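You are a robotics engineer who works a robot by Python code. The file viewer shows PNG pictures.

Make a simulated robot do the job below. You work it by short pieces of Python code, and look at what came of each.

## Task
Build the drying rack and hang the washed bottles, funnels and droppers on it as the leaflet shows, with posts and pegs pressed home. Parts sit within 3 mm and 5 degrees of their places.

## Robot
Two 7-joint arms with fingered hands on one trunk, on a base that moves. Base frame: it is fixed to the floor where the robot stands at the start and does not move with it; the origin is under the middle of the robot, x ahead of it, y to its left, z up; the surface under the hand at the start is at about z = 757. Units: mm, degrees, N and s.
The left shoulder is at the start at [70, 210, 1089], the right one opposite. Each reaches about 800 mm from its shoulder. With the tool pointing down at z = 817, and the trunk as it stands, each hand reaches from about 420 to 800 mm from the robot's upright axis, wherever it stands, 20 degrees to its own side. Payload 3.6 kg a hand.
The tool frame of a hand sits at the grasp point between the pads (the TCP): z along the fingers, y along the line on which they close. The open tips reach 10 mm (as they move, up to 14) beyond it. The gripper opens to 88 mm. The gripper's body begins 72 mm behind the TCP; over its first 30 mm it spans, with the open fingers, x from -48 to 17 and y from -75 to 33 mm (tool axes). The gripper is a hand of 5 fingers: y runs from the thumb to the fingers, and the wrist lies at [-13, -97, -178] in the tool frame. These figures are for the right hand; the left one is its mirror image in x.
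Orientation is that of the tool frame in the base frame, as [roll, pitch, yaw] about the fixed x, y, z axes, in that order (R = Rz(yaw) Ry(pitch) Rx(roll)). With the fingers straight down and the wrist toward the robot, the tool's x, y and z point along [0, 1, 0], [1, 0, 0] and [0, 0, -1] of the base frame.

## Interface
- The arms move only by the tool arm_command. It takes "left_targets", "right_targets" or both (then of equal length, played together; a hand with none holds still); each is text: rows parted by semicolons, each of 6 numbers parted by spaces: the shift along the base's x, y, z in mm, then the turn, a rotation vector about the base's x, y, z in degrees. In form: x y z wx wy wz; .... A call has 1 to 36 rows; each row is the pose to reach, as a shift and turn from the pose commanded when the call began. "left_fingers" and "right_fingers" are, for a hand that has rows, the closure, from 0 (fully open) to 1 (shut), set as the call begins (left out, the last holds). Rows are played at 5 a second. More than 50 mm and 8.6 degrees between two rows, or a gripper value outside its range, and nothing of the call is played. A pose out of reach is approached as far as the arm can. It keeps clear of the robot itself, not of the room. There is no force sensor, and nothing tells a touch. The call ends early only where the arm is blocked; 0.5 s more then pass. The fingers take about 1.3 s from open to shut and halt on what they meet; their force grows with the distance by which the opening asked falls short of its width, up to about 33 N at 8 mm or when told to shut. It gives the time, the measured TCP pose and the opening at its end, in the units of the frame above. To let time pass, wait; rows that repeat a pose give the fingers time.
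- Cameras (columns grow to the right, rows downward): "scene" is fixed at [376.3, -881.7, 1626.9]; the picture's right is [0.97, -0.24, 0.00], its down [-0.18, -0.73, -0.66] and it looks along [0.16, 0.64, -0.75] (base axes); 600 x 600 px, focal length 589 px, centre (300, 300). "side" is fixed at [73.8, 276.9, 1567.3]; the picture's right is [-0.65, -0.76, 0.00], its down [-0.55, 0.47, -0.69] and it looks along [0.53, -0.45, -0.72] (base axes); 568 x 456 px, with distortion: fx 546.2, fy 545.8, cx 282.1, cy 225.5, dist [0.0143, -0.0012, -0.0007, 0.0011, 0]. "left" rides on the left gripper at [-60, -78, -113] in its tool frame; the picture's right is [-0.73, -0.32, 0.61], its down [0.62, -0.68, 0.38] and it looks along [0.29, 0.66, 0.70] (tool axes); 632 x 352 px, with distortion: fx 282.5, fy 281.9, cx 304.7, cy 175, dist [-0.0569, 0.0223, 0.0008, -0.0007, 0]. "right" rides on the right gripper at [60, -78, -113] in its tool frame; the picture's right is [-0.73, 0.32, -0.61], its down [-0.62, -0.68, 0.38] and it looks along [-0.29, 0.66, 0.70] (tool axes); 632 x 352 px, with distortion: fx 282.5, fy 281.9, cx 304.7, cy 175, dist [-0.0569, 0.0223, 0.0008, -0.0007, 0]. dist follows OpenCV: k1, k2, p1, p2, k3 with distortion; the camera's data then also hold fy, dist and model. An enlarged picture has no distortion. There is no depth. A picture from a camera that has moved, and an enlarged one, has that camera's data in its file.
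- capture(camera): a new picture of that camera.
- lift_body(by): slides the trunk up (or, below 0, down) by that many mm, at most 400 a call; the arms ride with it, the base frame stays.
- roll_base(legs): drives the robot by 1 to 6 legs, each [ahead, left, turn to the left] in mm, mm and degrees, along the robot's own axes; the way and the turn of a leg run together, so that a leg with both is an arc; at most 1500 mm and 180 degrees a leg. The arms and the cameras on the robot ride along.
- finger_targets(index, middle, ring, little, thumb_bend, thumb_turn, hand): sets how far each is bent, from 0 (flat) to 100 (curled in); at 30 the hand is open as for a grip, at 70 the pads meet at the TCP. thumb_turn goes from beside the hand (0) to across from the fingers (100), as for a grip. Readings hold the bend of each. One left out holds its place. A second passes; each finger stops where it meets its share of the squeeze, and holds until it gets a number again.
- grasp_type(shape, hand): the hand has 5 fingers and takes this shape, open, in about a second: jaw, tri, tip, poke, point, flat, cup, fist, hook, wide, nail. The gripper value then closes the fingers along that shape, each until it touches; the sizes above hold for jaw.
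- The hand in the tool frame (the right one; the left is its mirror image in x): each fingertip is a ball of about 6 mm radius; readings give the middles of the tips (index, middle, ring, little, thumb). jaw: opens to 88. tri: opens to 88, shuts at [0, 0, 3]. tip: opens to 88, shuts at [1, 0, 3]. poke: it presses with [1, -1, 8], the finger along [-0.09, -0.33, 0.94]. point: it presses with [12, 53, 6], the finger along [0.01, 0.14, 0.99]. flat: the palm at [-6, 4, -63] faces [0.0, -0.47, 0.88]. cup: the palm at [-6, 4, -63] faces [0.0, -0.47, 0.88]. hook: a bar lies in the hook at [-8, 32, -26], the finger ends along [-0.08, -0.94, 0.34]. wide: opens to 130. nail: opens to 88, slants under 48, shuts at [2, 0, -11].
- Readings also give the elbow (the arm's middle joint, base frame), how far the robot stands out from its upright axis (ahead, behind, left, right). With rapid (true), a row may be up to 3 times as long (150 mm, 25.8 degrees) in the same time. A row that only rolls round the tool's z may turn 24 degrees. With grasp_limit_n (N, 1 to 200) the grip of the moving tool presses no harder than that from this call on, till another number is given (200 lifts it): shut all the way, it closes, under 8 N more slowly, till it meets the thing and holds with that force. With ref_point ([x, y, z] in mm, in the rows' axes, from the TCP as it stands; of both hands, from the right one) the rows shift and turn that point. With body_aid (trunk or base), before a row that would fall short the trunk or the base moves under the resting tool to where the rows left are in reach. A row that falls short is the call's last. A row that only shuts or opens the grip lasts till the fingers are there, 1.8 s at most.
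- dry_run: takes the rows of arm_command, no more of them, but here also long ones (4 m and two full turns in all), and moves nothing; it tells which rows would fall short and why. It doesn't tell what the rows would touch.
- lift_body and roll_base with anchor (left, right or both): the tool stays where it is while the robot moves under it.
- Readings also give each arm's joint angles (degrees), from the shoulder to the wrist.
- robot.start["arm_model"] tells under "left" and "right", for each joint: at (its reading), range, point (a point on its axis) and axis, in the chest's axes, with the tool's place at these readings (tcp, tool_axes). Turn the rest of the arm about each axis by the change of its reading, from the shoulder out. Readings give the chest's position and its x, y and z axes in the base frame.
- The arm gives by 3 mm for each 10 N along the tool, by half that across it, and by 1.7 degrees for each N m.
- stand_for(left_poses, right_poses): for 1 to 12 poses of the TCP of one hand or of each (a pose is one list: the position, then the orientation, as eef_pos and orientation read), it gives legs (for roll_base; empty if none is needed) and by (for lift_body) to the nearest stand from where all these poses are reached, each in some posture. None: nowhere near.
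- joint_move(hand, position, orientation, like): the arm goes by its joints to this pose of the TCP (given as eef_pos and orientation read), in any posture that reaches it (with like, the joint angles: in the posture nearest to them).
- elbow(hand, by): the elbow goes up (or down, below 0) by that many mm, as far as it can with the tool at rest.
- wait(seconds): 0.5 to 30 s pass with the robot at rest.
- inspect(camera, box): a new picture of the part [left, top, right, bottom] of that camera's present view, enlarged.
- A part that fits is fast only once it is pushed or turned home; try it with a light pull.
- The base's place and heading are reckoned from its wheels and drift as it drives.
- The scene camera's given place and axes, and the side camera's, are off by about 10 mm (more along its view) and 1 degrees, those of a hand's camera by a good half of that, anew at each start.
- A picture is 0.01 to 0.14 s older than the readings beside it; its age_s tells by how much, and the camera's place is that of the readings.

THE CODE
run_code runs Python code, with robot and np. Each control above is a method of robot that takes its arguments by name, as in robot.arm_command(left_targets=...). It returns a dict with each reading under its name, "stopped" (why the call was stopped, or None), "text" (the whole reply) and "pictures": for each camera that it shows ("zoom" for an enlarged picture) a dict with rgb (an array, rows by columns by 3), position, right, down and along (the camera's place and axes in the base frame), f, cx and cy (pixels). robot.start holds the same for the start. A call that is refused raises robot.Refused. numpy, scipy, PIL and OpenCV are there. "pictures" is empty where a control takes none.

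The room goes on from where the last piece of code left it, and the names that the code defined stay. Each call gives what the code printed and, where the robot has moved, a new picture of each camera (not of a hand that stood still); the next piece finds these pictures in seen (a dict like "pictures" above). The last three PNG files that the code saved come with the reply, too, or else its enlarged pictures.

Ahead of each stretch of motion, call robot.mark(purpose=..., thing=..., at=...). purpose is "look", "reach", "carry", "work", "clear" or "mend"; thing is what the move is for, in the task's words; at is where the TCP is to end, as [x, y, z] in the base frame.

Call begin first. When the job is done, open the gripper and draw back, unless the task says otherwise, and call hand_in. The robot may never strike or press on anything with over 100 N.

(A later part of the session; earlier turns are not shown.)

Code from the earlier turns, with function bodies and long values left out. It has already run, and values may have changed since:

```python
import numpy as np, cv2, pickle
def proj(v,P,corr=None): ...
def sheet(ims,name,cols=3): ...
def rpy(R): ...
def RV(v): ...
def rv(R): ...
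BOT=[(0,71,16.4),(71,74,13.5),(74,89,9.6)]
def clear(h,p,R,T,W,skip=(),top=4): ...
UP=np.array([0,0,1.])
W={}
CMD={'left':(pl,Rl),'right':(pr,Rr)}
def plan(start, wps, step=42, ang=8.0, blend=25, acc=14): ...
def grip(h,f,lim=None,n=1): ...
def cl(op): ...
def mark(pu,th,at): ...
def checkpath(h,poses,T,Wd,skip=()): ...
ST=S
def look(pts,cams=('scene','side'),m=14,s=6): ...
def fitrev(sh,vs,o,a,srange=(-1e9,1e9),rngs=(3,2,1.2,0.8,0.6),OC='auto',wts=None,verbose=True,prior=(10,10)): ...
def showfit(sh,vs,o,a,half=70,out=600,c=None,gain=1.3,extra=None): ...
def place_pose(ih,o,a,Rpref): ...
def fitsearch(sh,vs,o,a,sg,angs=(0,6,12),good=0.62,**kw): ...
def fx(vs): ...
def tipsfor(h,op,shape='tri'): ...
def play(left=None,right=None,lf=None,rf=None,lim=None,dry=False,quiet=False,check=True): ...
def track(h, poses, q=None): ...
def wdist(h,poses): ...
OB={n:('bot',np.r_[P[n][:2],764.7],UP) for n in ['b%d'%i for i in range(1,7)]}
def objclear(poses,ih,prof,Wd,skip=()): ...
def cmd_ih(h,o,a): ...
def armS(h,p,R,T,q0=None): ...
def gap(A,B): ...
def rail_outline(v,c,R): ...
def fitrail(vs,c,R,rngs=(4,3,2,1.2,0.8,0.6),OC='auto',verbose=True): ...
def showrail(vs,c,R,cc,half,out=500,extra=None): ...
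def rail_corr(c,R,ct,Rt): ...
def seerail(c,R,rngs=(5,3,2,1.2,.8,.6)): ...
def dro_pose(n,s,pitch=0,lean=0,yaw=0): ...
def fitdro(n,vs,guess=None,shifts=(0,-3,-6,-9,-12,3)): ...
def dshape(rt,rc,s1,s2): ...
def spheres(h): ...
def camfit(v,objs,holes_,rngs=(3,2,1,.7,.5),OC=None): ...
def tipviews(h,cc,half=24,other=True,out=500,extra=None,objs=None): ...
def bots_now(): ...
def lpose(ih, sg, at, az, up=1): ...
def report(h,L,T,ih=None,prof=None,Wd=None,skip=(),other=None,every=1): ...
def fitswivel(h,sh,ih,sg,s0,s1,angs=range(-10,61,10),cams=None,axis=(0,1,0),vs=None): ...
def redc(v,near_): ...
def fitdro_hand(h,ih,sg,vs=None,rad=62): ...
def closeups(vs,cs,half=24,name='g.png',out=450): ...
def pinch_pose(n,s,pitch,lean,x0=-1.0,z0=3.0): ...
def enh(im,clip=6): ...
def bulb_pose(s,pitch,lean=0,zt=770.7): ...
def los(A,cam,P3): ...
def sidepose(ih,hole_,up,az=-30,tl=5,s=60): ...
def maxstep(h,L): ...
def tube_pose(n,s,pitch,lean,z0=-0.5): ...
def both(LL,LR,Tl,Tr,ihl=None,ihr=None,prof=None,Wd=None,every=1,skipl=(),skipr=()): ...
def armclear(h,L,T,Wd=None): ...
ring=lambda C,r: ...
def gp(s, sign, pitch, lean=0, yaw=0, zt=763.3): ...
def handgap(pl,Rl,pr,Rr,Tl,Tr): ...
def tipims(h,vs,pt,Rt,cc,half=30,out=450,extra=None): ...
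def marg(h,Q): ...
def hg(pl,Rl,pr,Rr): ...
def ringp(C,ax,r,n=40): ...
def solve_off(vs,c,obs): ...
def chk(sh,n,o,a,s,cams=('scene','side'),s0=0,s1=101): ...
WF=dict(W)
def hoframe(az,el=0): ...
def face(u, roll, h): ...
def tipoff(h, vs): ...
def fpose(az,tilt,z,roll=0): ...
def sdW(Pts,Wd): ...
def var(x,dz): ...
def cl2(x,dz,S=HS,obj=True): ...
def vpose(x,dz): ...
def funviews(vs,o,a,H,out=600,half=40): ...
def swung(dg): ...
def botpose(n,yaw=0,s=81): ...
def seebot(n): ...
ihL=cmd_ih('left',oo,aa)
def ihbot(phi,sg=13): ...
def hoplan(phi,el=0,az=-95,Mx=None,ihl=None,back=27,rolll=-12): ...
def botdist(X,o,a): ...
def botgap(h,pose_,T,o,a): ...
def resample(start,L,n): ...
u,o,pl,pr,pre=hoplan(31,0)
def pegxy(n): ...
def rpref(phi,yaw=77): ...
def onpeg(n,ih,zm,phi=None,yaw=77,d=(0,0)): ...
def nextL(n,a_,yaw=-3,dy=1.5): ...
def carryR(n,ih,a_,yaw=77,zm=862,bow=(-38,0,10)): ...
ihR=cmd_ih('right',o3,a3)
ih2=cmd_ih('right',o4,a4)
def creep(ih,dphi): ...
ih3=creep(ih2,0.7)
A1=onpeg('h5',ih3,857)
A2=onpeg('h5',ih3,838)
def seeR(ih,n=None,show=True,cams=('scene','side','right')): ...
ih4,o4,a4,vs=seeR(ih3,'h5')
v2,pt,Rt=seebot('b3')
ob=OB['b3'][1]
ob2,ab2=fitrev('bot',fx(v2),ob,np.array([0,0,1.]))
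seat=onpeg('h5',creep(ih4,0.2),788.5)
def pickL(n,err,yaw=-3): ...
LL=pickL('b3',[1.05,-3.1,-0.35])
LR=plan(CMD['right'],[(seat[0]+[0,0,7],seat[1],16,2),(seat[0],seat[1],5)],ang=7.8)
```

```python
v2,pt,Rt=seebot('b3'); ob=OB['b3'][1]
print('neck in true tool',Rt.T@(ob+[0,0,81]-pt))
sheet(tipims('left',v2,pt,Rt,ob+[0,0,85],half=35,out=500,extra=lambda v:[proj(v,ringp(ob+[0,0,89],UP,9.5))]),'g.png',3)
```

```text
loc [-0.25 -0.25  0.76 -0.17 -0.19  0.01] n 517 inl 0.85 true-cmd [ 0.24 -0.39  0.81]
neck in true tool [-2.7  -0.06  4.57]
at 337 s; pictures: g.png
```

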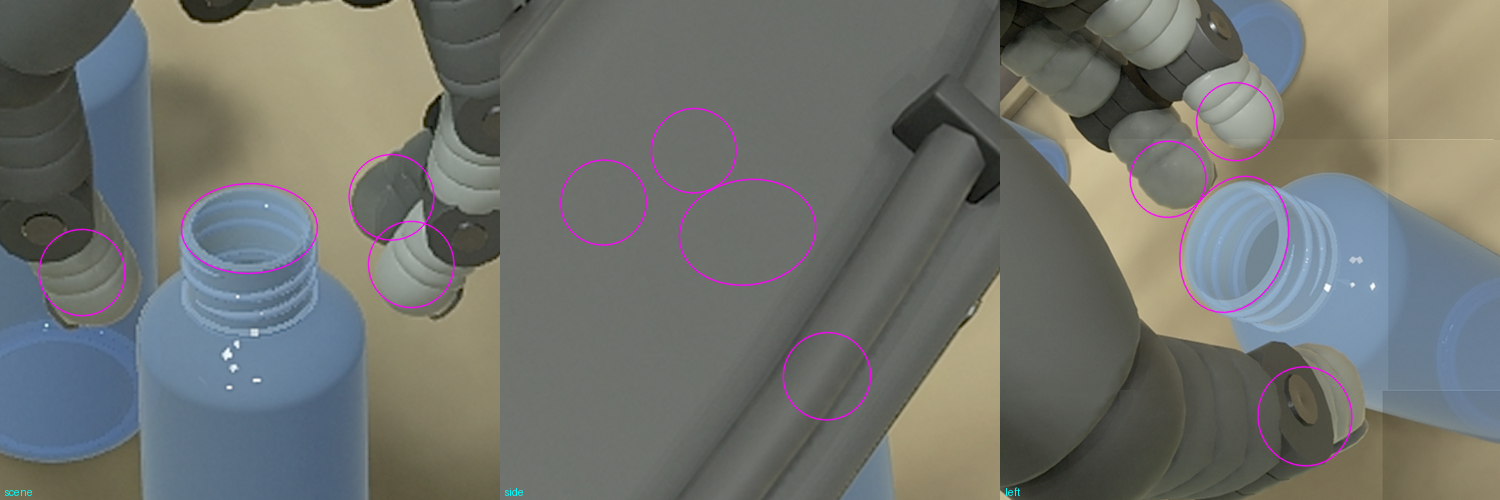

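```python
pL,RL=CMD['left']; pR,RR=CMD['right']
mark('clear','bottle',pR+[0,0,40])
play(left=[(pL+[0.3,-2.3,-0.7],RL)]*2,right=[(pR,RR)]*2,rf=cl(46))
print(ST['right_opening'])
v2,pt,Rt=seebot('b3'); print('neck in true tool',Rt.T@(ob+[0,0,81]-pt))
vs=look([np.r_[pegxy('h5'),878],np.r_[pegxy('h5'),780]],('scene','side','right'),m=22)
o6,a6=fitrev('bot',fx(vs),np.r_[pegxy('h5'),878],np.array([0,0,-1.])); print(o6+a6*89-np.r_[pegxy('h5'),789])
sheet(showfit('bot',vs,o6,a6,half=70)+tipims('left',v2,pt,Rt,ob+[0,0,85],half=35,out=600,extra=lambda v:[proj(v,ringp(ob+[0,0,89],UP,9.5))]),'g.png',3)
```

```text
t=338.2 stopped: None []
  left [578.5 -19.4 849.7] [180.    0.   86.9] err [0.79 0.05 0.95] [-0.  -0.  -0.1] open 30.0 q [84, 38, -96, 102, 49, -66, 71] elb [328, 248, 1069]
  right [ 445.4 -363.5  868.4] [-179.9   25.2  166.7] err [-0.21  0.57  1.07] [-0.17  0.11 -0.34] open 38.3 q [107, 79, -122, 128, 79, -32, -34] elb [155, -639, 1112]
38.3
loc [-0.32  0.05 -0.56 -0.17 -0.06  0.12] n 497 inl 0.87 true-cmd [0.47 0.1  0.39]
neck in true tool [-0.93 -0.68  3.44]
fit o [ 446.48 -368.17  878.58] a [0.0118, 0.0059, -0.9999] tilt 0.76 sd [0.04 0.07 0.08 0.05 0.07] {'scene': (95, 0.95), 'side': (86, 0.92)}
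[-0.56 -0.11  0.59]
at 338 s; pictures: scene, right, side, g.png
```

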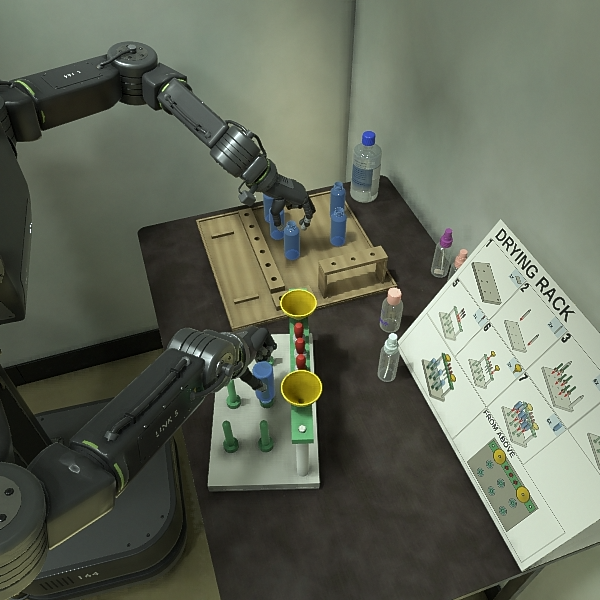

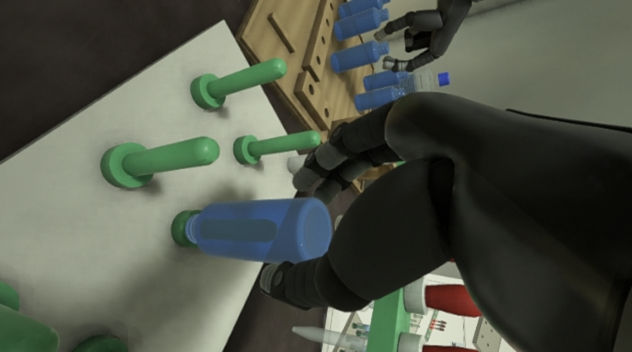

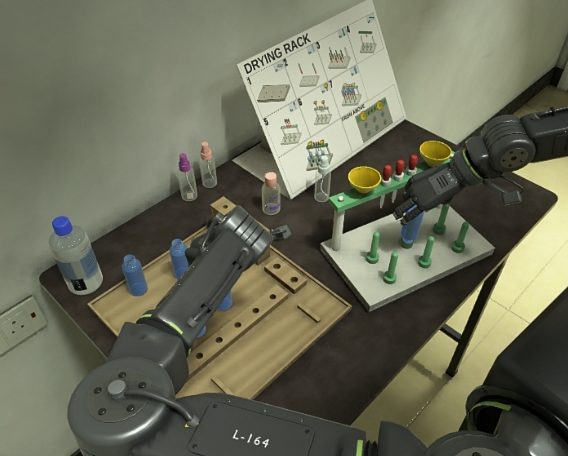

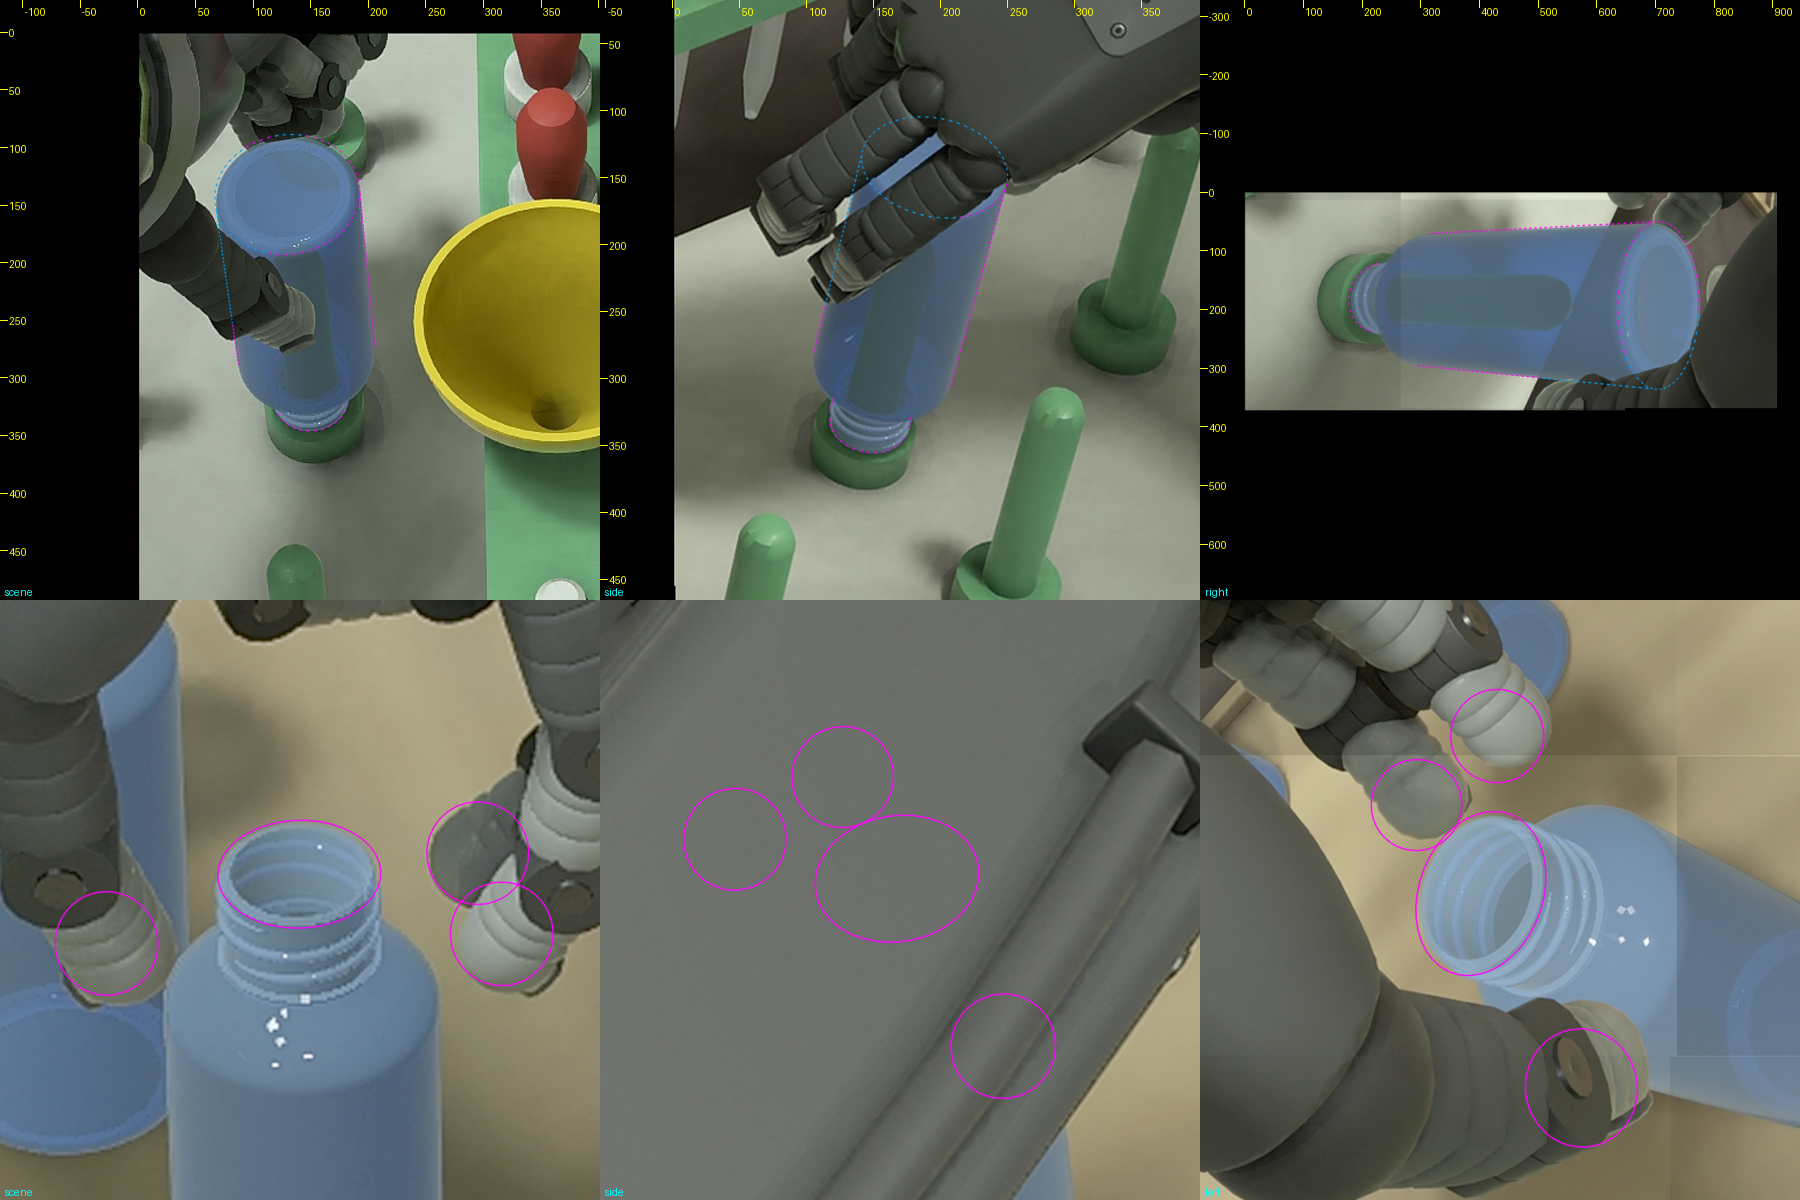

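```python
pL,RL=CMD['left']; pR,RR=CMD['right']
LR=plan(CMD['right'],[(pR+[-1,0,14],RR,5,2),(pR+[-6,1,50],RR,12)],ang=7.8); print(len(LR))
mark('reach','bottle',pL)
play(left=[(pL,RL)],right=LR,lf=1,lim=5)
print(ST['left_bend'],ST['left_fingertips'],ST['right_opening'])
W['Bh5']=WF['Bh5']
vs=look([np.r_[pegxy('h5'),878],np.r_[pegxy('h5'),780]],('scene','side'),m=22)
o6,a6=fitrev('bot',fx(vs),np.r_[pegxy('h5'),878],np.array([0,0,-1.])); print(o6+a6*89-np.r_[pegxy('h5'),789])
v2=look([ob,ob+[0,0,89]],('scene','side','left'),m=22)
sheet(showfit('bot',vs,o6,a6,half=70)+showfit('bot',v2,ob,UP,half=60),'g.png',3)
```

```text
7
t=340.4 stopped: None []
  left [578.5 -19.4 849.7] [180.    0.   86.9] err [0.79 0.05 0.95] [-0.  -0.  -0.1] open 10.5 q [84, 38, -96, 102, 49, -66, 71] elb [328, 248, 1069]
  right [ 437.9 -363.2  916.3] [-179.9   25.2  166.7] err [-1.71 -0.13 -1.03] [-0.17  0.11 -0.34] open 47.7 q [112, 81, -116, 131, 87, -40, -35] elb [136, -640, 1117]
[65.0, 63.0, 99.0, 100.0, 66.0, 100.0] [[-6.8, 11.9, 4.1], [6.8, 13.8, 3.6], [20.8, -5.2, -50.6], [30.5, -6.4, -56.2], [0.2, -13.3, 2.9]] 47.7
fit o [ 446.45 -368.12  878.46] a [0.0125, 0.0049, -0.9999] tilt 0.77 sd [0.04 0.06 0.08 0.05 0.08] {'scene': (134, 0.92), 'side': (144, 0.9)}
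[-0.53 -0.15  0.47]
at 340 s; pictures: scene, right, left, side, g.png
```

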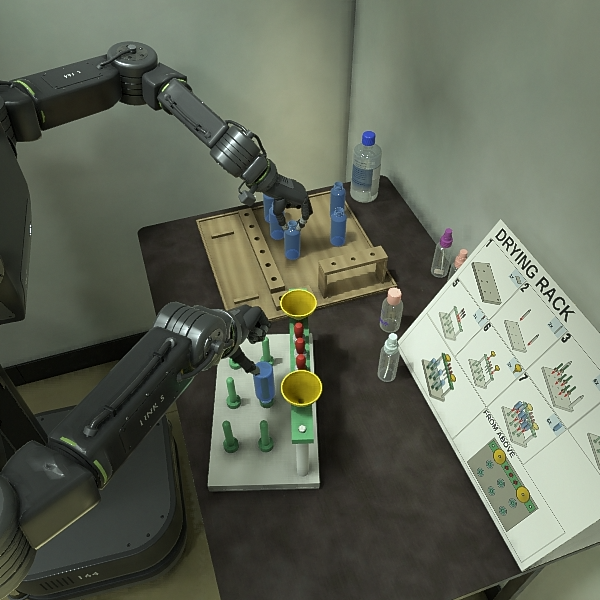

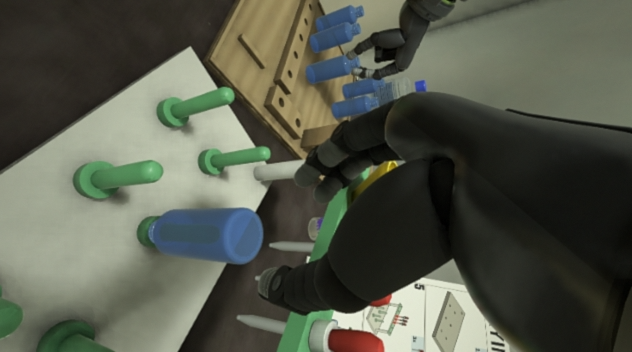

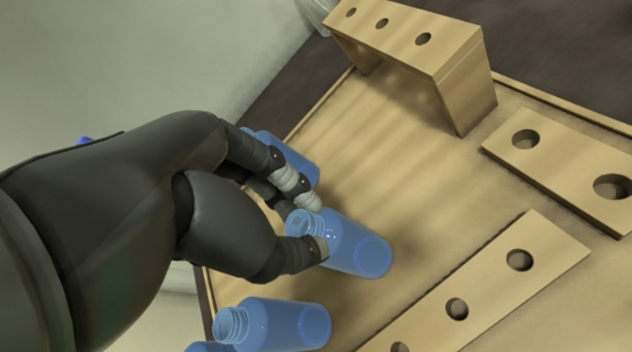

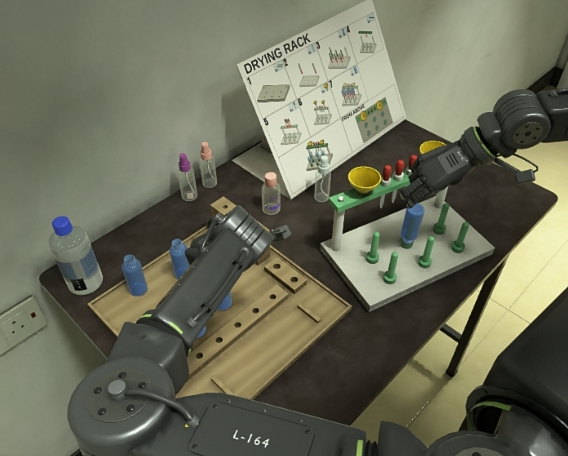

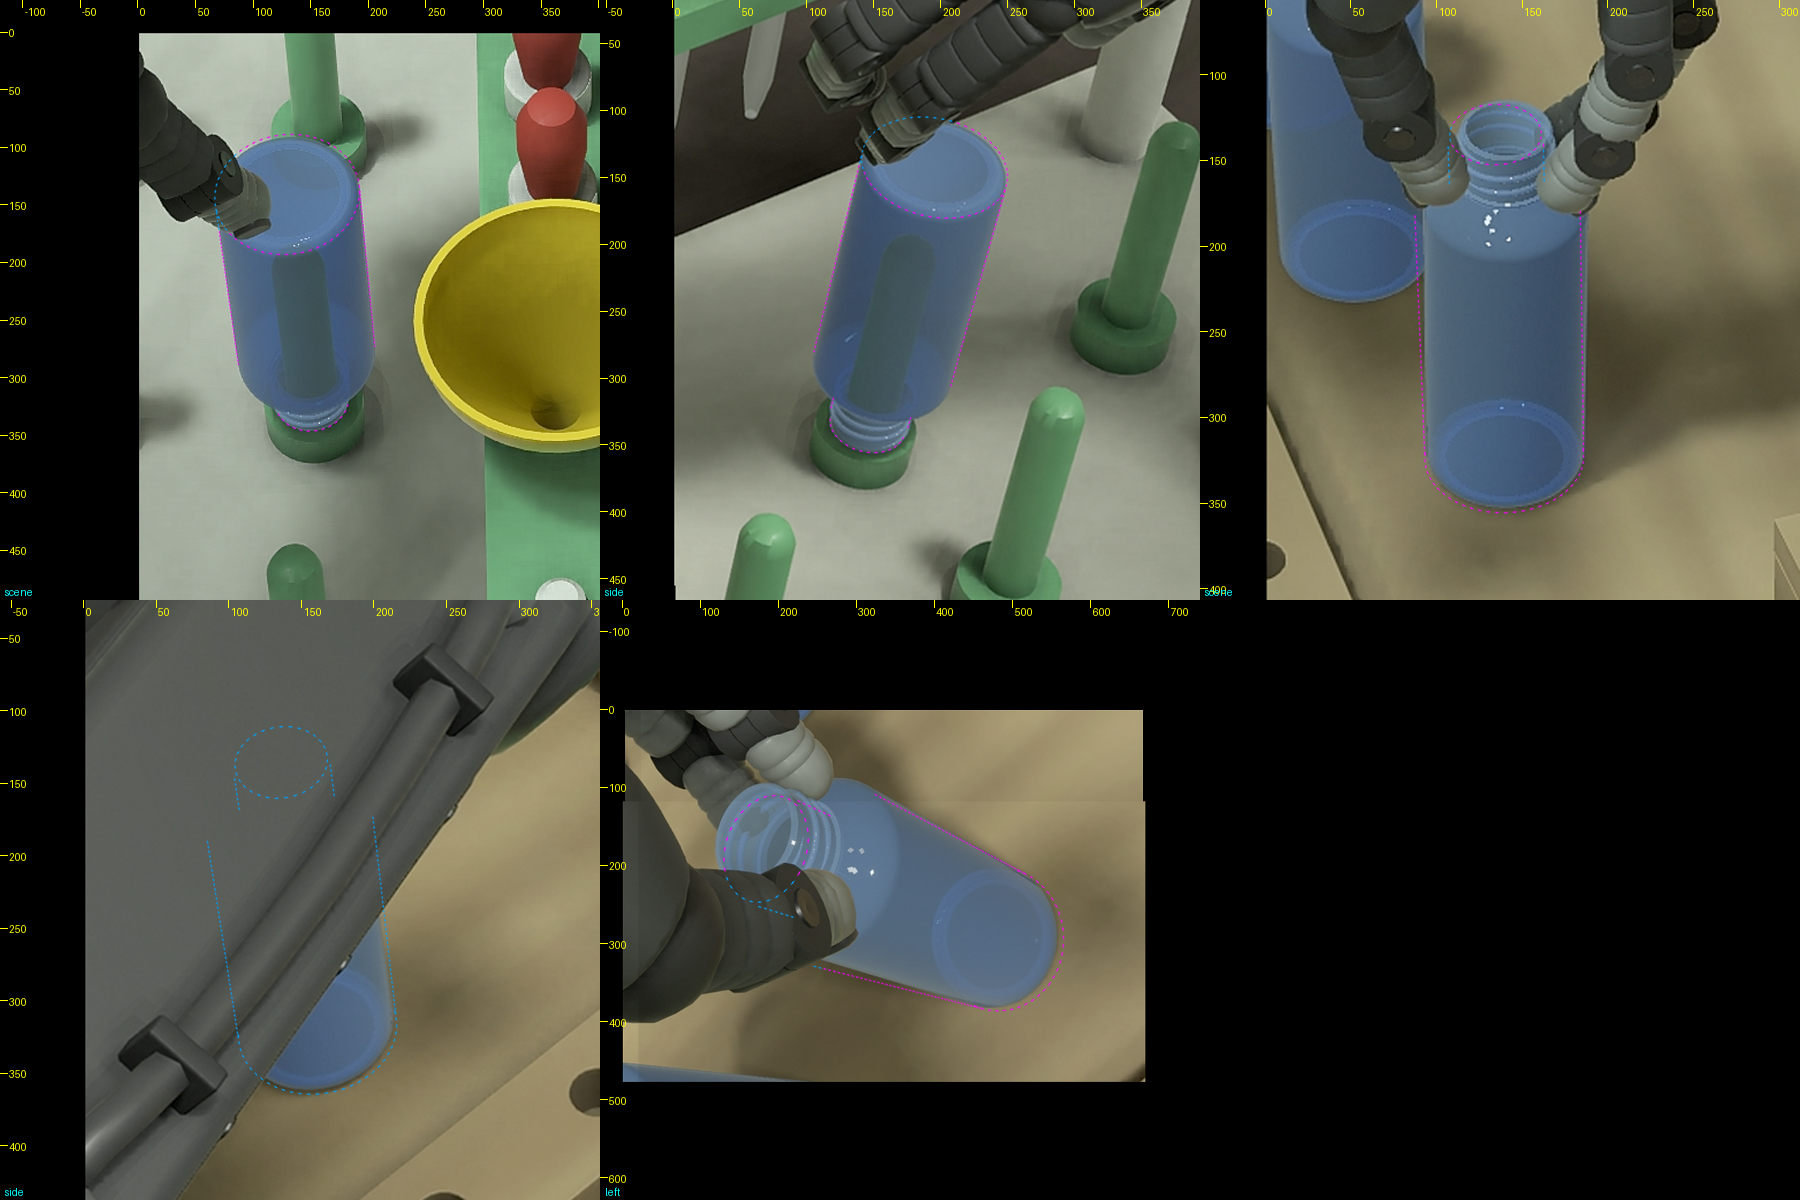

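```python
def tohand(n,phi,el=0,go=True,lift=105,bow=(-38,0,10)):
    global u,ihL
    if n in W: W.pop(n)
    if n in OB: OB.pop(n)
    ih0=(np.array([0,0,84.5]),np.array([0,0,-1.])); ihs=(np.array([5.5,-1.5,85.]),np.array([-0.055,0.015,-1.])/np.linalg.norm([-0.055,0.015,-1.]))
    u,o,pl,pr,pre=hoplan(phi,el,ihl=ihs)
    p0,R0=CMD['left']; pR,RR=CMD['right']
    LL=plan(CMD['left'],[(p0+[0,0,lift],R0,35),pl],ang=7.8)
    fr=0.45; mid=(pR*(1-fr)+pre[0]*fr+np.array(bow),RV(rv(pre[1]@RR.T)*fr)@RR,42,60)
    LR=plan(CMD['right'],[mid,pre],ang=7.8)
    m=max(len(LL),len(LR))
    if len(LR)<m: LR=resample(CMD['right'],LR,m)
    if len(LL)<m: LL=LL+[LL[-1]]*(m-len(LL))
    print(m,maxstep('left',LL),maxstep('right',LR),'objL',objclear(LL[2:],ih0,BOT,W,())[:2],'handL',checkpath('left',LL,np.array(ST['left_fingertips']),W,())[0],'handR',checkpath('right',LR,tipsfor('right',46),W,())[0])
    print('bottle-right',min(botgap('right',r_,tipsfor('right',46),l_[0]+l_[1]@ihs[0],l_[1]@ihs[1]) for l_,r_ in zip(LL,LR)))
    QL=track('left',LL); print('elbow y',max(armS('left',*l_,tipsfor('left',12),q[:7])[1][1] for l_,q in zip(LL,QL)).round(0),'wd',wdist('right',LR).min())
    ihL=ihs
    return LL,LR
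LL,LR=tohand('b3',33)
play(left=LL,right=LR,dry=True)
```

```text
18 (np.float64(33.0), np.float64(7.55)) (np.float64(20.1), np.float64(7.3)) objL (37.9, 'b2') handL (47.5, 'b2', 'little') handR (26.0, 'Fr2', 'middletip')
bottle-right 10.4
elbow y 334.0 wd 304.0
18 rows; ['every row is in reach']
at 340 s; pictures: scene, side
```

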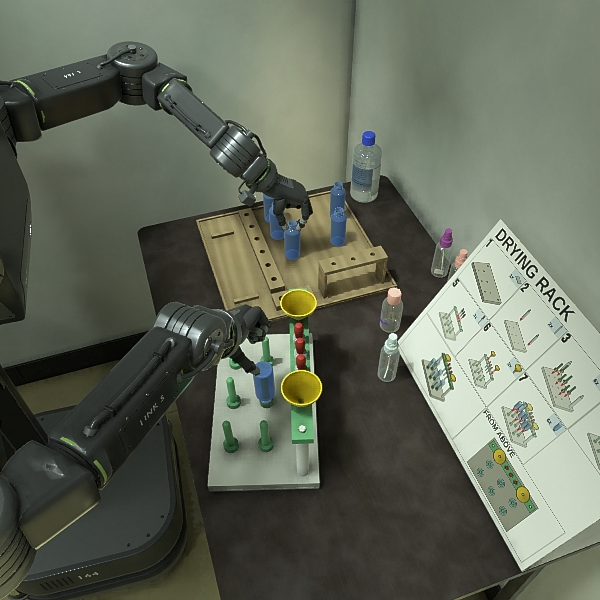

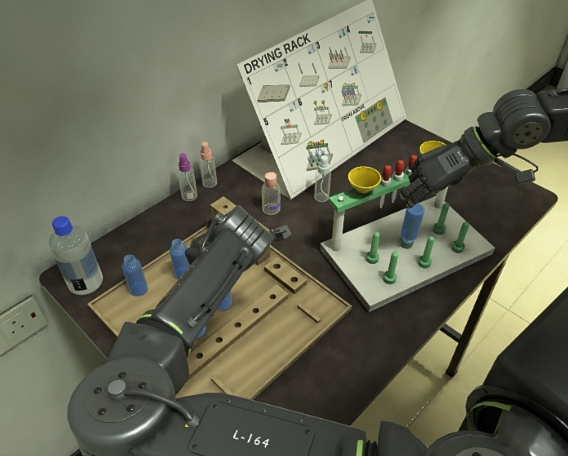

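```python
mark('carry','bottle',LL[-1][0])
play(left=LL,right=LR)
def seeL():
    o_,a_=CMD['left'][0]+CMD['left'][1]@ihL[0],CMD['left'][1]@ihL[1]
    vs=look([o_,o_+a_*89],('scene','side'),m=22)
    o1,a1=fitsearch('bot',fx(vs),o_,a_,81); print('dev',o1-o_,'ih',cmd_ih('left',o1,a1),ST['left_bend'])
    sheet(showfit('bot',vs,o1,a1,half=70),'g.png',2); return o1,a1
o1,a1=seeL()
```

```text
t=345.3 stopped: None []
  left [540.7 -10.1 975.7] [ -75.9   77.8 -169.5] err [-0.98 -1.98 -0.06] [-0.06 -0.19  0.22] open 10.3 q [42, 59, -51, 104, 139, -21, 28] elb [203, 330, 980]
  right [ 534.9 -109.1  976. ] [-178.9  -57.    84.5] err [ 1.78  0.36 -0.63] [0.05 0.6  0.42] open 47.7 q [81, 42, -86, 116, 38, -40, 120] elb [312, -528, 1063]
fit o [533.95 -95.08 969.38] a [0.0984, 0.9938, 0.052] tilt 87.02 sd [0.05 0.06 0.07 0.07 0.09] {'scene': (98, 0.99), 'side': (144, 0.87)}
 score 0.87
dev [ 0.08 -2.13 -5.62] ih (array([11.05, -0.1 , 86.83]), array([-0.11,  0.02, -0.99])) [65.0, 64.0, 100.0, 100.0, 66.0, 100.0]
at 345 s; pictures: scene, right, left, side, g.png
```

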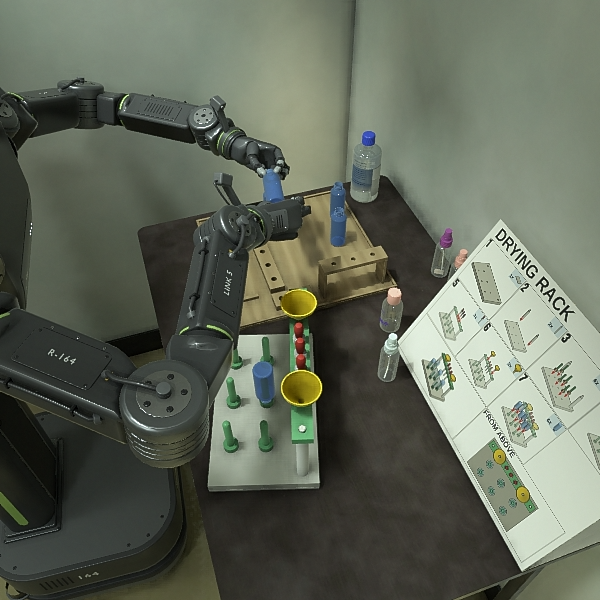

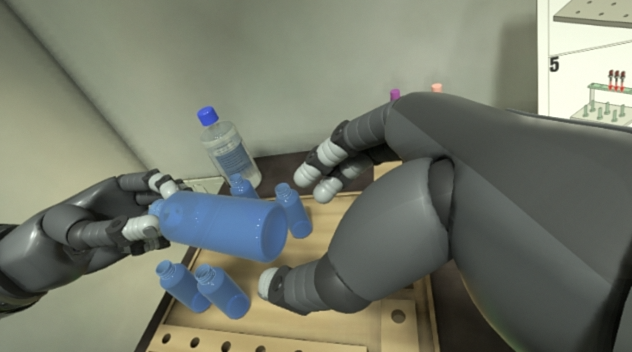

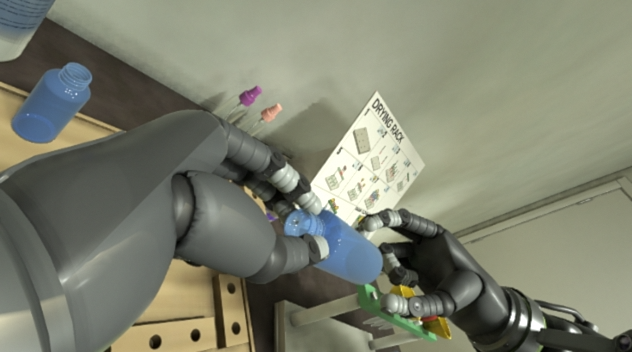

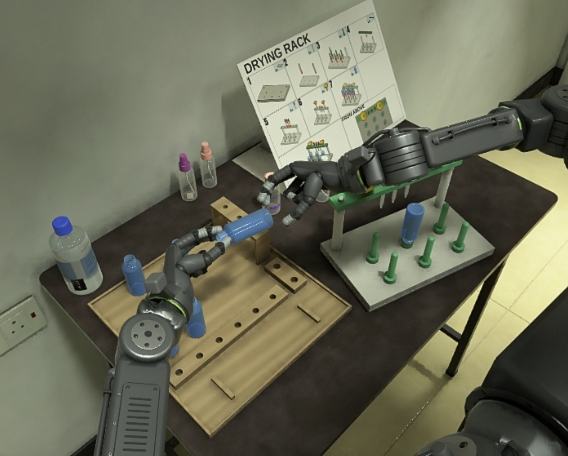

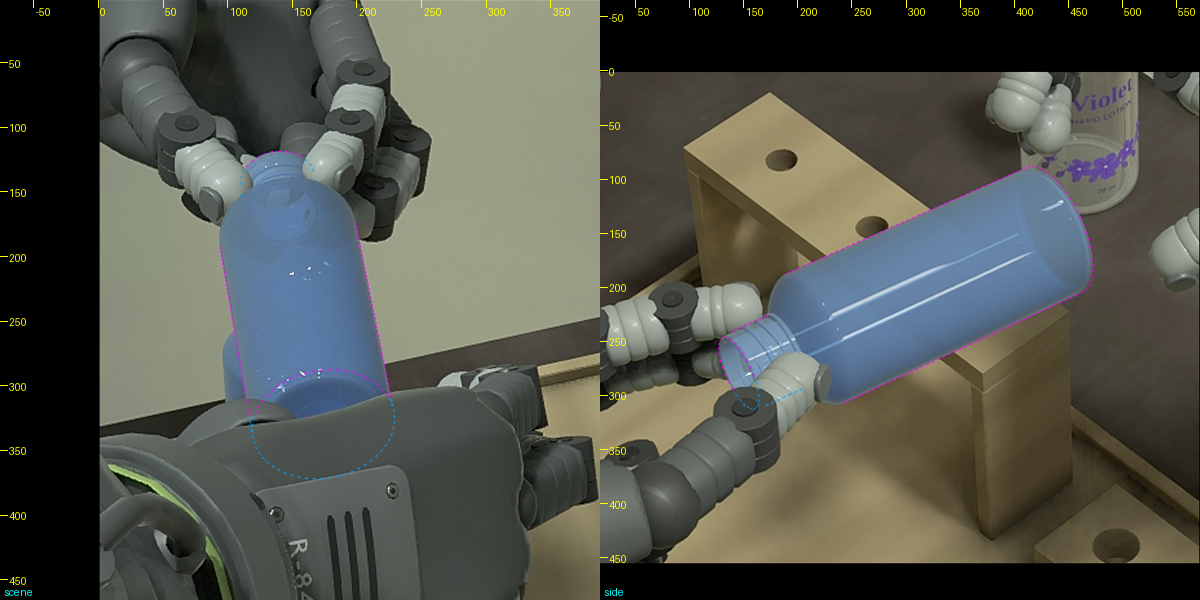

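```python
def takeR(o1,a1,phi,lim=4,tol=1.2):
    pr=place_pose(ihbot(phi),o1,a1,face(-u,0,'right'))
    mark('reach','bottle',pr[0])
    LR=plan(CMD['right'],[(pr[0]-a1*16,pr[1],20,6),(pr[0],pr[1],12)],ang=7.8)
    g=[botgap('right',r_,tipsfor('right',45),o1,a1) for r_ in LR]; print(len(LR),g); assert min(g)>2
    play(right=LR)
    vs=look([o1,o1+a1*89],('scene','side'),m=24)
    o2,a2=fitrev('bot',fx(vs),o1,a1,rngs=(4,2.5,1.5,0.8))
    c=np.array([0,-0.7,3.]); ih=cmd_ih('right',o2,a2); d=c-ih[0]; d-=ih[1]*(d@ih[1]); print('off axis',d,'s',(c-ih[0])@ih[1])
    if np.linalg.norm(d)<tol:
        grip('right',1,lim); print(ST['right_bend'],ST['right_fingertips'])
    else: print('NOT CLOSED')
    return o2,a2
o2,a2=takeR(o1,a1,33)
```

```text
4 [8.2, 5.4, 5.4, 5.4]
t=346.6 stopped: None []
  right [536.  -84.6 972.2] [-178.6  -59.9   83.1] err [0.33 0.22 0.65] [-0.02  0.5  -0.05] open 47.7 q [77, 38, -83, 115, 32, -41, 125] elb [323, -512, 1044]
fit o [533.9  -95.03 969.65] a [0.0985, 0.9938, 0.0522] tilt 87.01 sd [0.1  0.07 0.13 0.11 0.12] {'scene': (69, 1.0), 'side': (133, 0.91)}
off axis [-0.22  0.05  0.15] s 12.945037808062079
t=348.0 stopped: None []
  right [536.  -84.6 972.2] [-178.6  -59.8   83. ] err [0.33 0.22 0.65] [-0.12  0.51 -0.15] open 26.6 q [77, 38, -83, 115, 32, -41, 125] elb [323, -512, 1044]
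[59.0, 59.0, 98.0, 98.0, 56.0, 100.0] [[7.2, 18.1, 2.5], [-7.6, 18.2, 3.0], [-21.4, -5.6, -50.7], [-29.9, -5.7, -54.1], [0.5, -21.4, 3.1]]
at 348 s; pictures: scene, right, side, 2008_zoom.png, 2009_zoom.png, 2010_zoom.png
```

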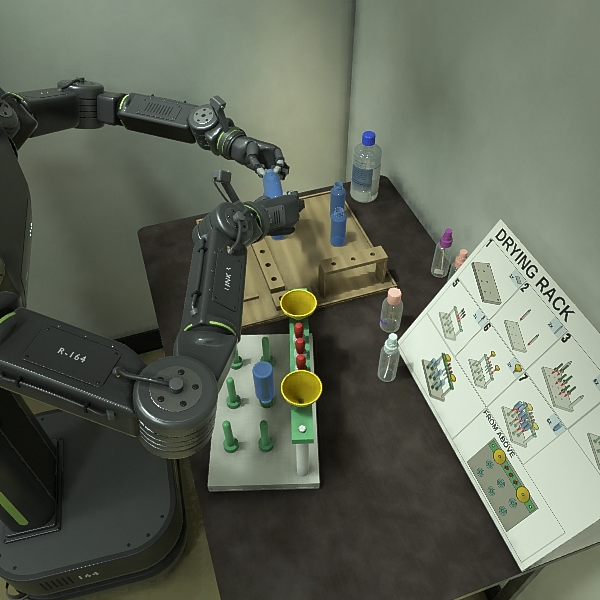

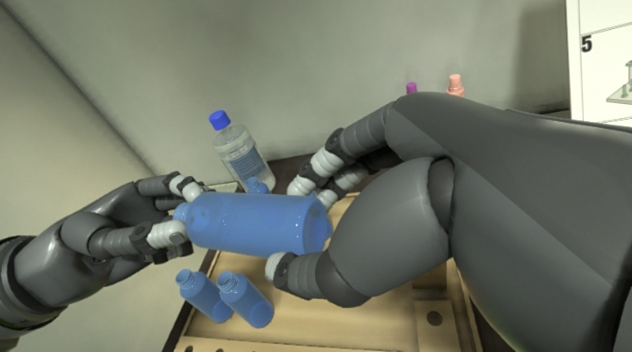

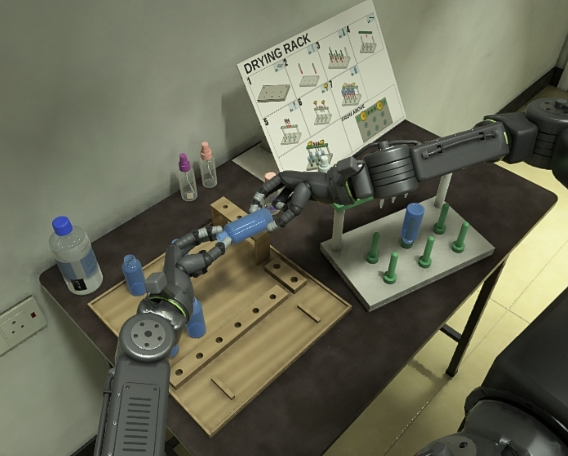

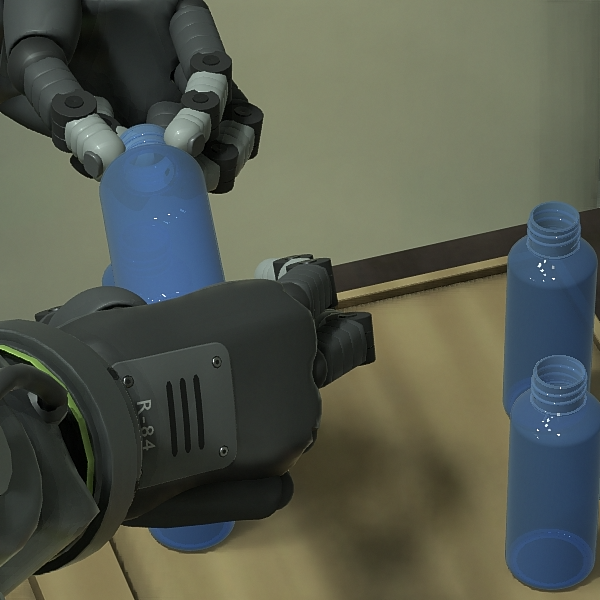

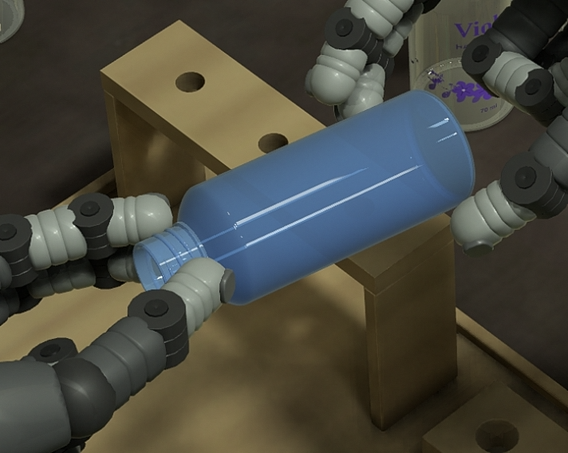

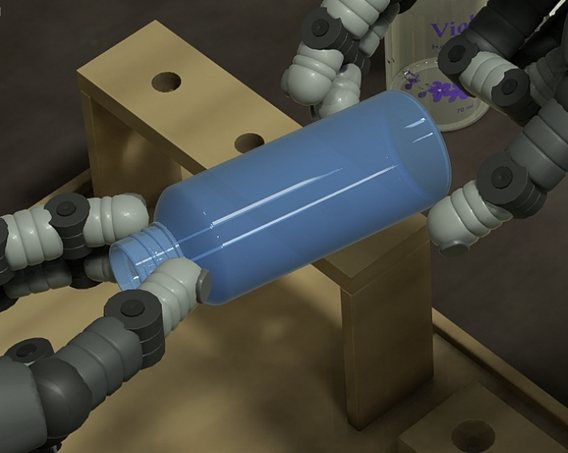

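```python
def plancarry(peg,nxt,phi,dphi=5.3,yaw=77,yawL=-3,bow=(-38,0,10),zm=862):
    global ihR
    ih=creep(ihbot(phi),dphi); ihR=(ih[0]+[-0.8,-1.6,0.2],ih[1])
    LR=carryR(peg,ihR,a2,yaw=yaw,bow=bow,zm=zm)
    if nxt: LL=nextL(nxt,a2,yaw=yawL,dy=0.8)
    else: LL=None
    m=max(len(LL or []),len(LR))
    if LL and len(LL)<m: LL=resample(CMD['left'],LL,m)
    if len(LR)<m: LR=resample(CMD['right'],LR,m)
    print(m,maxstep('right',LR),'objR',objclear(LR[:-3],ihR,BOT,W,())[:2],'handR',checkpath('right',LR,tipsfor('right',27),W,())[0],'wd',wdist('right',LR).min())
    seat=onpeg(peg,ihR,788.5,yaw=yaw)
    for op in (27,44): print(' seat',op,clear('right',*seat,tipsfor('right',op),W,skip=(peg,)))
    Q=track('right',LR+[(LR[-1][0]*(1-t)+seat[0]*t,seat[1]) for t in (.3,.6,1)]); print(' q',Q[-4].round(0),Q[-1].round(0))
    if LL:
        b=botpose(nxt,yawL); QL=track('left',LL+[b])
        print(maxstep('left',LL),'handL',checkpath('left',LL,tipsfor('left',30),W,())[0],'pick',clear('left',*b,tipsfor('left',30),W,skip=(nxt,)),'elbow y',max(armS('left',*l_,tipsfor('left',12),q[:7])[1][1] for l_,q in zip(LL+[b],QL)).round(0),QL[-1].round(0))
    print(play(left=LL,right=LR,dry=True))
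    return LL,LR
LL,LR=plancarry('h6','b2',33)
```

```text
19 (np.float64(26.1), np.float64(7.76)) objR (11.1, 'Bh5') handR (20.1, 'Fr6', 'middletip') wd 303.0
 seat 27 [(18.6, 'Fr6', 'little'), (21.2, 'Bh5', 'middle'), (26.2, 'railR', 'little'), (40.3, 'd2R', 'little')]
 seat 44 [(15.5, 'Bh5', 'middle'), (18.6, 'Fr6', 'little'), (26.2, 'railR', 'little'), (35.8, 'h5', 'middle')]
 q [ 117.   95. -114.  126.  102.  -50.  -59.    0.] [ 110.   94. -123.  125.   97.  -37.  -63.    0.]
(np.float64(13.7), np.float64(6.6)) handL (18.4, 'b2', 'indextip') pick [(30.3, 'b1', 'little'), (61.9, 'pegholder', 'thumbtip'), (73.9, 'tray', 'indextip'), (81.9, 'table', 'indextip')] elbow y 343.0 [ 81.  50. -92. 107.  49. -64.  64.   0.]
19 rows; ['every row is in reach']
True
at 348 s; pictures: scene, side
```

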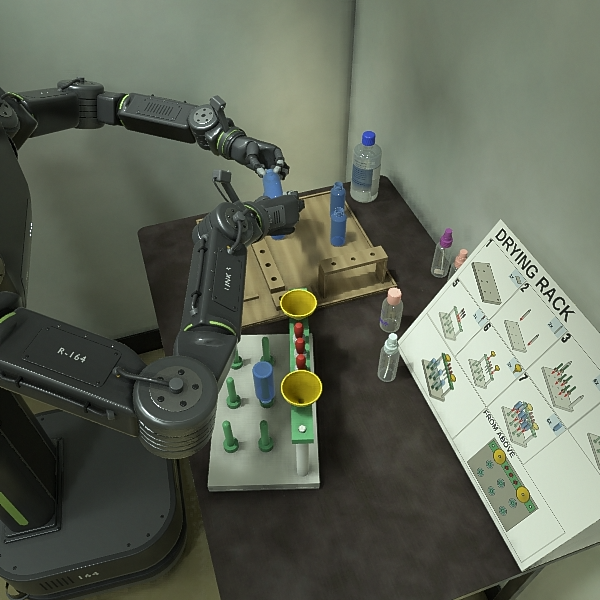

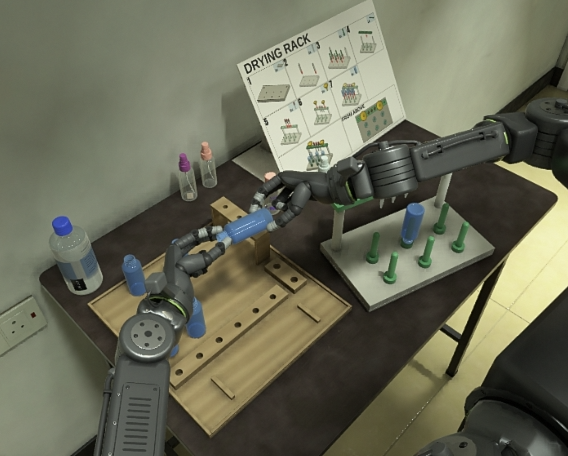

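```python
def carryR(n,ih,a_,yaw=77,zm=862,bow=(-38,0,10),up=38):
    hov=onpeg(n,ih,zm,yaw=yaw); pR,RR=CMD['right']; s=pR-a_*14; t=hov[0]+[-4,0,up]
    fr=0.55; mid=(s*(1-fr)+t*fr+np.array(bow),RV(rv(hov[1]@RR.T)*fr)@RR,42,60)
    return plan(CMD['right'],[(s,RR,24,8),mid,(t,hov[1],42,18),(hov[0],hov[1],18)],ang=7.8)
LL,LR=plancarry('h6','b2',33)
assert objclear(LR[:-3],ihR,BOT,W,())[0]>18
def gocarry(LL,LR,peg):
    mark('clear','bottle',CMD['left'][0])
    grip('left',cl(32))
    vs=look([o2,o2+a2*89],('scene','side'),m=24)
    o3,a3=fitrev('bot',fx(vs),o2,a2,rngs=(5,3,2,1.2,0.8))
    ih=cmd_ih('right',o3,a3); ph=np.degrees(np.arctan2(ih[1][0],ih[1][2])); print(ih,'phi',ph, ST['right_bend'])
    assert np.degrees(np.arccos(a3@a2))<6 and np.linalg.norm(o3-o2)<4
    mark('carry','bottle',LR[-1][0])
    play(left=LL,right=LR)
    return seeR(ihR,peg)
ih2,o4,a4,vs=gocarry(LL,LR,'h6')
```

```text
20 (np.float64(25.7), np.float64(7.58)) objR (17.1, 'Fr6') handR (20.1, 'Fr6', 'middletip') wd 301.0
 seat 27 [(18.6, 'Fr6', 'little'), (21.2, 'Bh5', 'middle'), (26.2, 'railR', 'little'), (40.3, 'd2R', 'little')]
 seat 44 [(15.5, 'Bh5', 'middle'), (18.6, 'Fr6', 'little'), (26.2, 'railR', 'little'), (35.8, 'h5', 'middle')]
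 q [ 116.   95. -113.  126.  102.  -50.  -59.    0.] [ 109.   94. -122.  125.   97.  -37.  -63.    0.]
(np.float64(12.6), np.float64(6.27)) handL (18.4, 'b2', 'indextip') pick [(30.3, 'b1', 'little'), (61.9, 'pegholder', 'thumbtip'), (73.9, 'tray', 'indextip'), (81.9, 'table', 'indextip')] elbow y 343.0 [ 81.  50. -92. 107.  49. -64.  64.   0.]
20 rows; ['every row is in reach']
True
Traceback (most recent call last):
  File "code191", line 6, in <module>
    assert objclear(LR[:-3],ihR,BOT,W,())[0]>18
           ^^^^^^^^^^^^^^^^^^^^^^^^^^^^^^^^^^^^
AssertionError
at 348 s; pictures: scene, side
```

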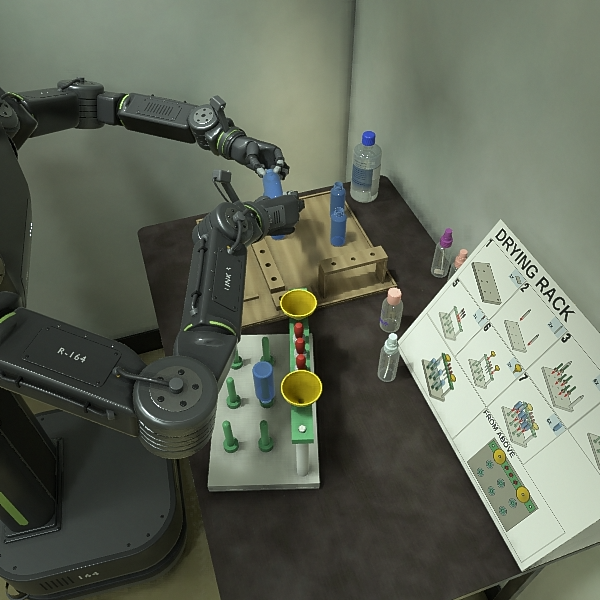

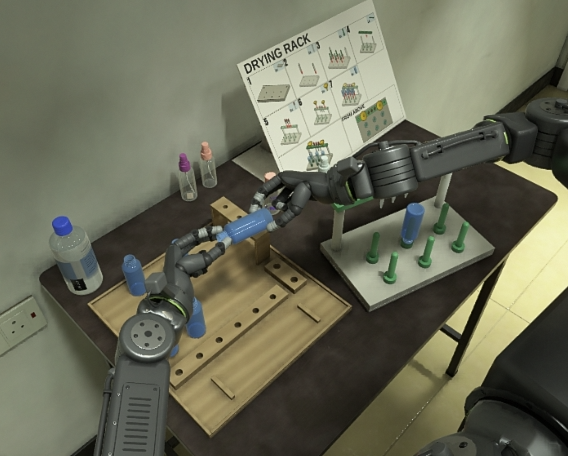

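```python
print([objclear([x],ihR,BOT,W,())[:2] for x in LR[10:]])
def gocarry(LL,LR,peg):
    mark('clear','bottle',CMD['left'][0])
    grip('left',cl(32))
    vs=look([o2,o2+a2*89],('scene','side'),m=24)
    o3,a3=fitrev('bot',fx(vs),o2,a2,rngs=(5,3,2,1.2,0.8))
    ih=cmd_ih('right',o3,a3); ph=np.degrees(np.arctan2(ih[1][0],ih[1][2])); print(ih,'phi',ph, ST['right_bend'])
    assert np.degrees(np.arccos(a3@a2))<6 and np.linalg.norm(o3-o2)<4
    mark('carry','bottle',LR[-1][0])
    play(left=LL,right=LR)
    return seeR(ihR,peg)
ih2,o4,a4,vs=gocarry(LL,LR,'h6')
```

```text
[(51.6, 'Fr2'), (53.2, 'Fr2'), (35.9, 'Bh5'), (25.4, 'Bh5'), (26.8, 'Bh5'), (24.3, 'Fr6'), (17.1, 'Fr6'), (15.0, 'Fr6'), (13.2, 'Fr6'), (11.6, 'h6')]
t=349.8 stopped: None []
  left [540.7 -10.1 976. ] [ -75.9   77.8 -169.5] err [-0.98 -1.98  0.24] [-0.06 -0.19  0.22] open 31.9 q [42, 59, -51, 104, 139, -21, 28] elb [203, 330, 980]
fit o [533.33 -95.61 970.27] a [0.0971, 0.9951, 0.0198] tilt 88.87 sd [0.11 0.05 0.13 0.1  0.12] {'scene': (68, 1.0), 'side': (131, 0.91)}
(array([-6.6 , -1.26, -8.86]), array([ 0.52, -0.  ,  0.86])) phi 31.154034031531896 [59.0, 59.0, 100.0, 100.0, 57.0, 100.0]
t=355.3 stopped: None []
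  left [560.6  49.  879. ] [-180.     0.1   87.1] err [-1.5  -0.44 -0.1 ] [-0.1   0.01  0.1 ] open 31.9 q [84, 51, -90, 109, 53, -67, 62] elb [283, 299, 1078]
  right [ 428.5 -441.   942.3] [-179.8   27.7  166.8] err [-0.11  1.73  1.84] [-0.17  0.04 -0.29] open 25.3 q [108, 95, -105, 127, 102, -49, -58] elb [76, -650, 1090]
fit o [ 429.22 -446.06  950.68] a [0.0389, -0.0192, -0.9991] tilt 2.48 sd [0.05 0.09 0.09 0.06 0.1 ] {'scene': (101, 0.96), 'side': (97, 0.93)}
 score 0.87
(array([-5.94, -3.11, -8.43]), array([ 0.43, -0.01,  0.9 ])) phi 25.3 mouth [ 432.68 -447.77  861.77] off [ 2.45 -2.31] [59.0, 59.0, 99.0, 100.0, 56.0, 100.0]
at 355 s; pictures: scene, right, left, side, g.png
```

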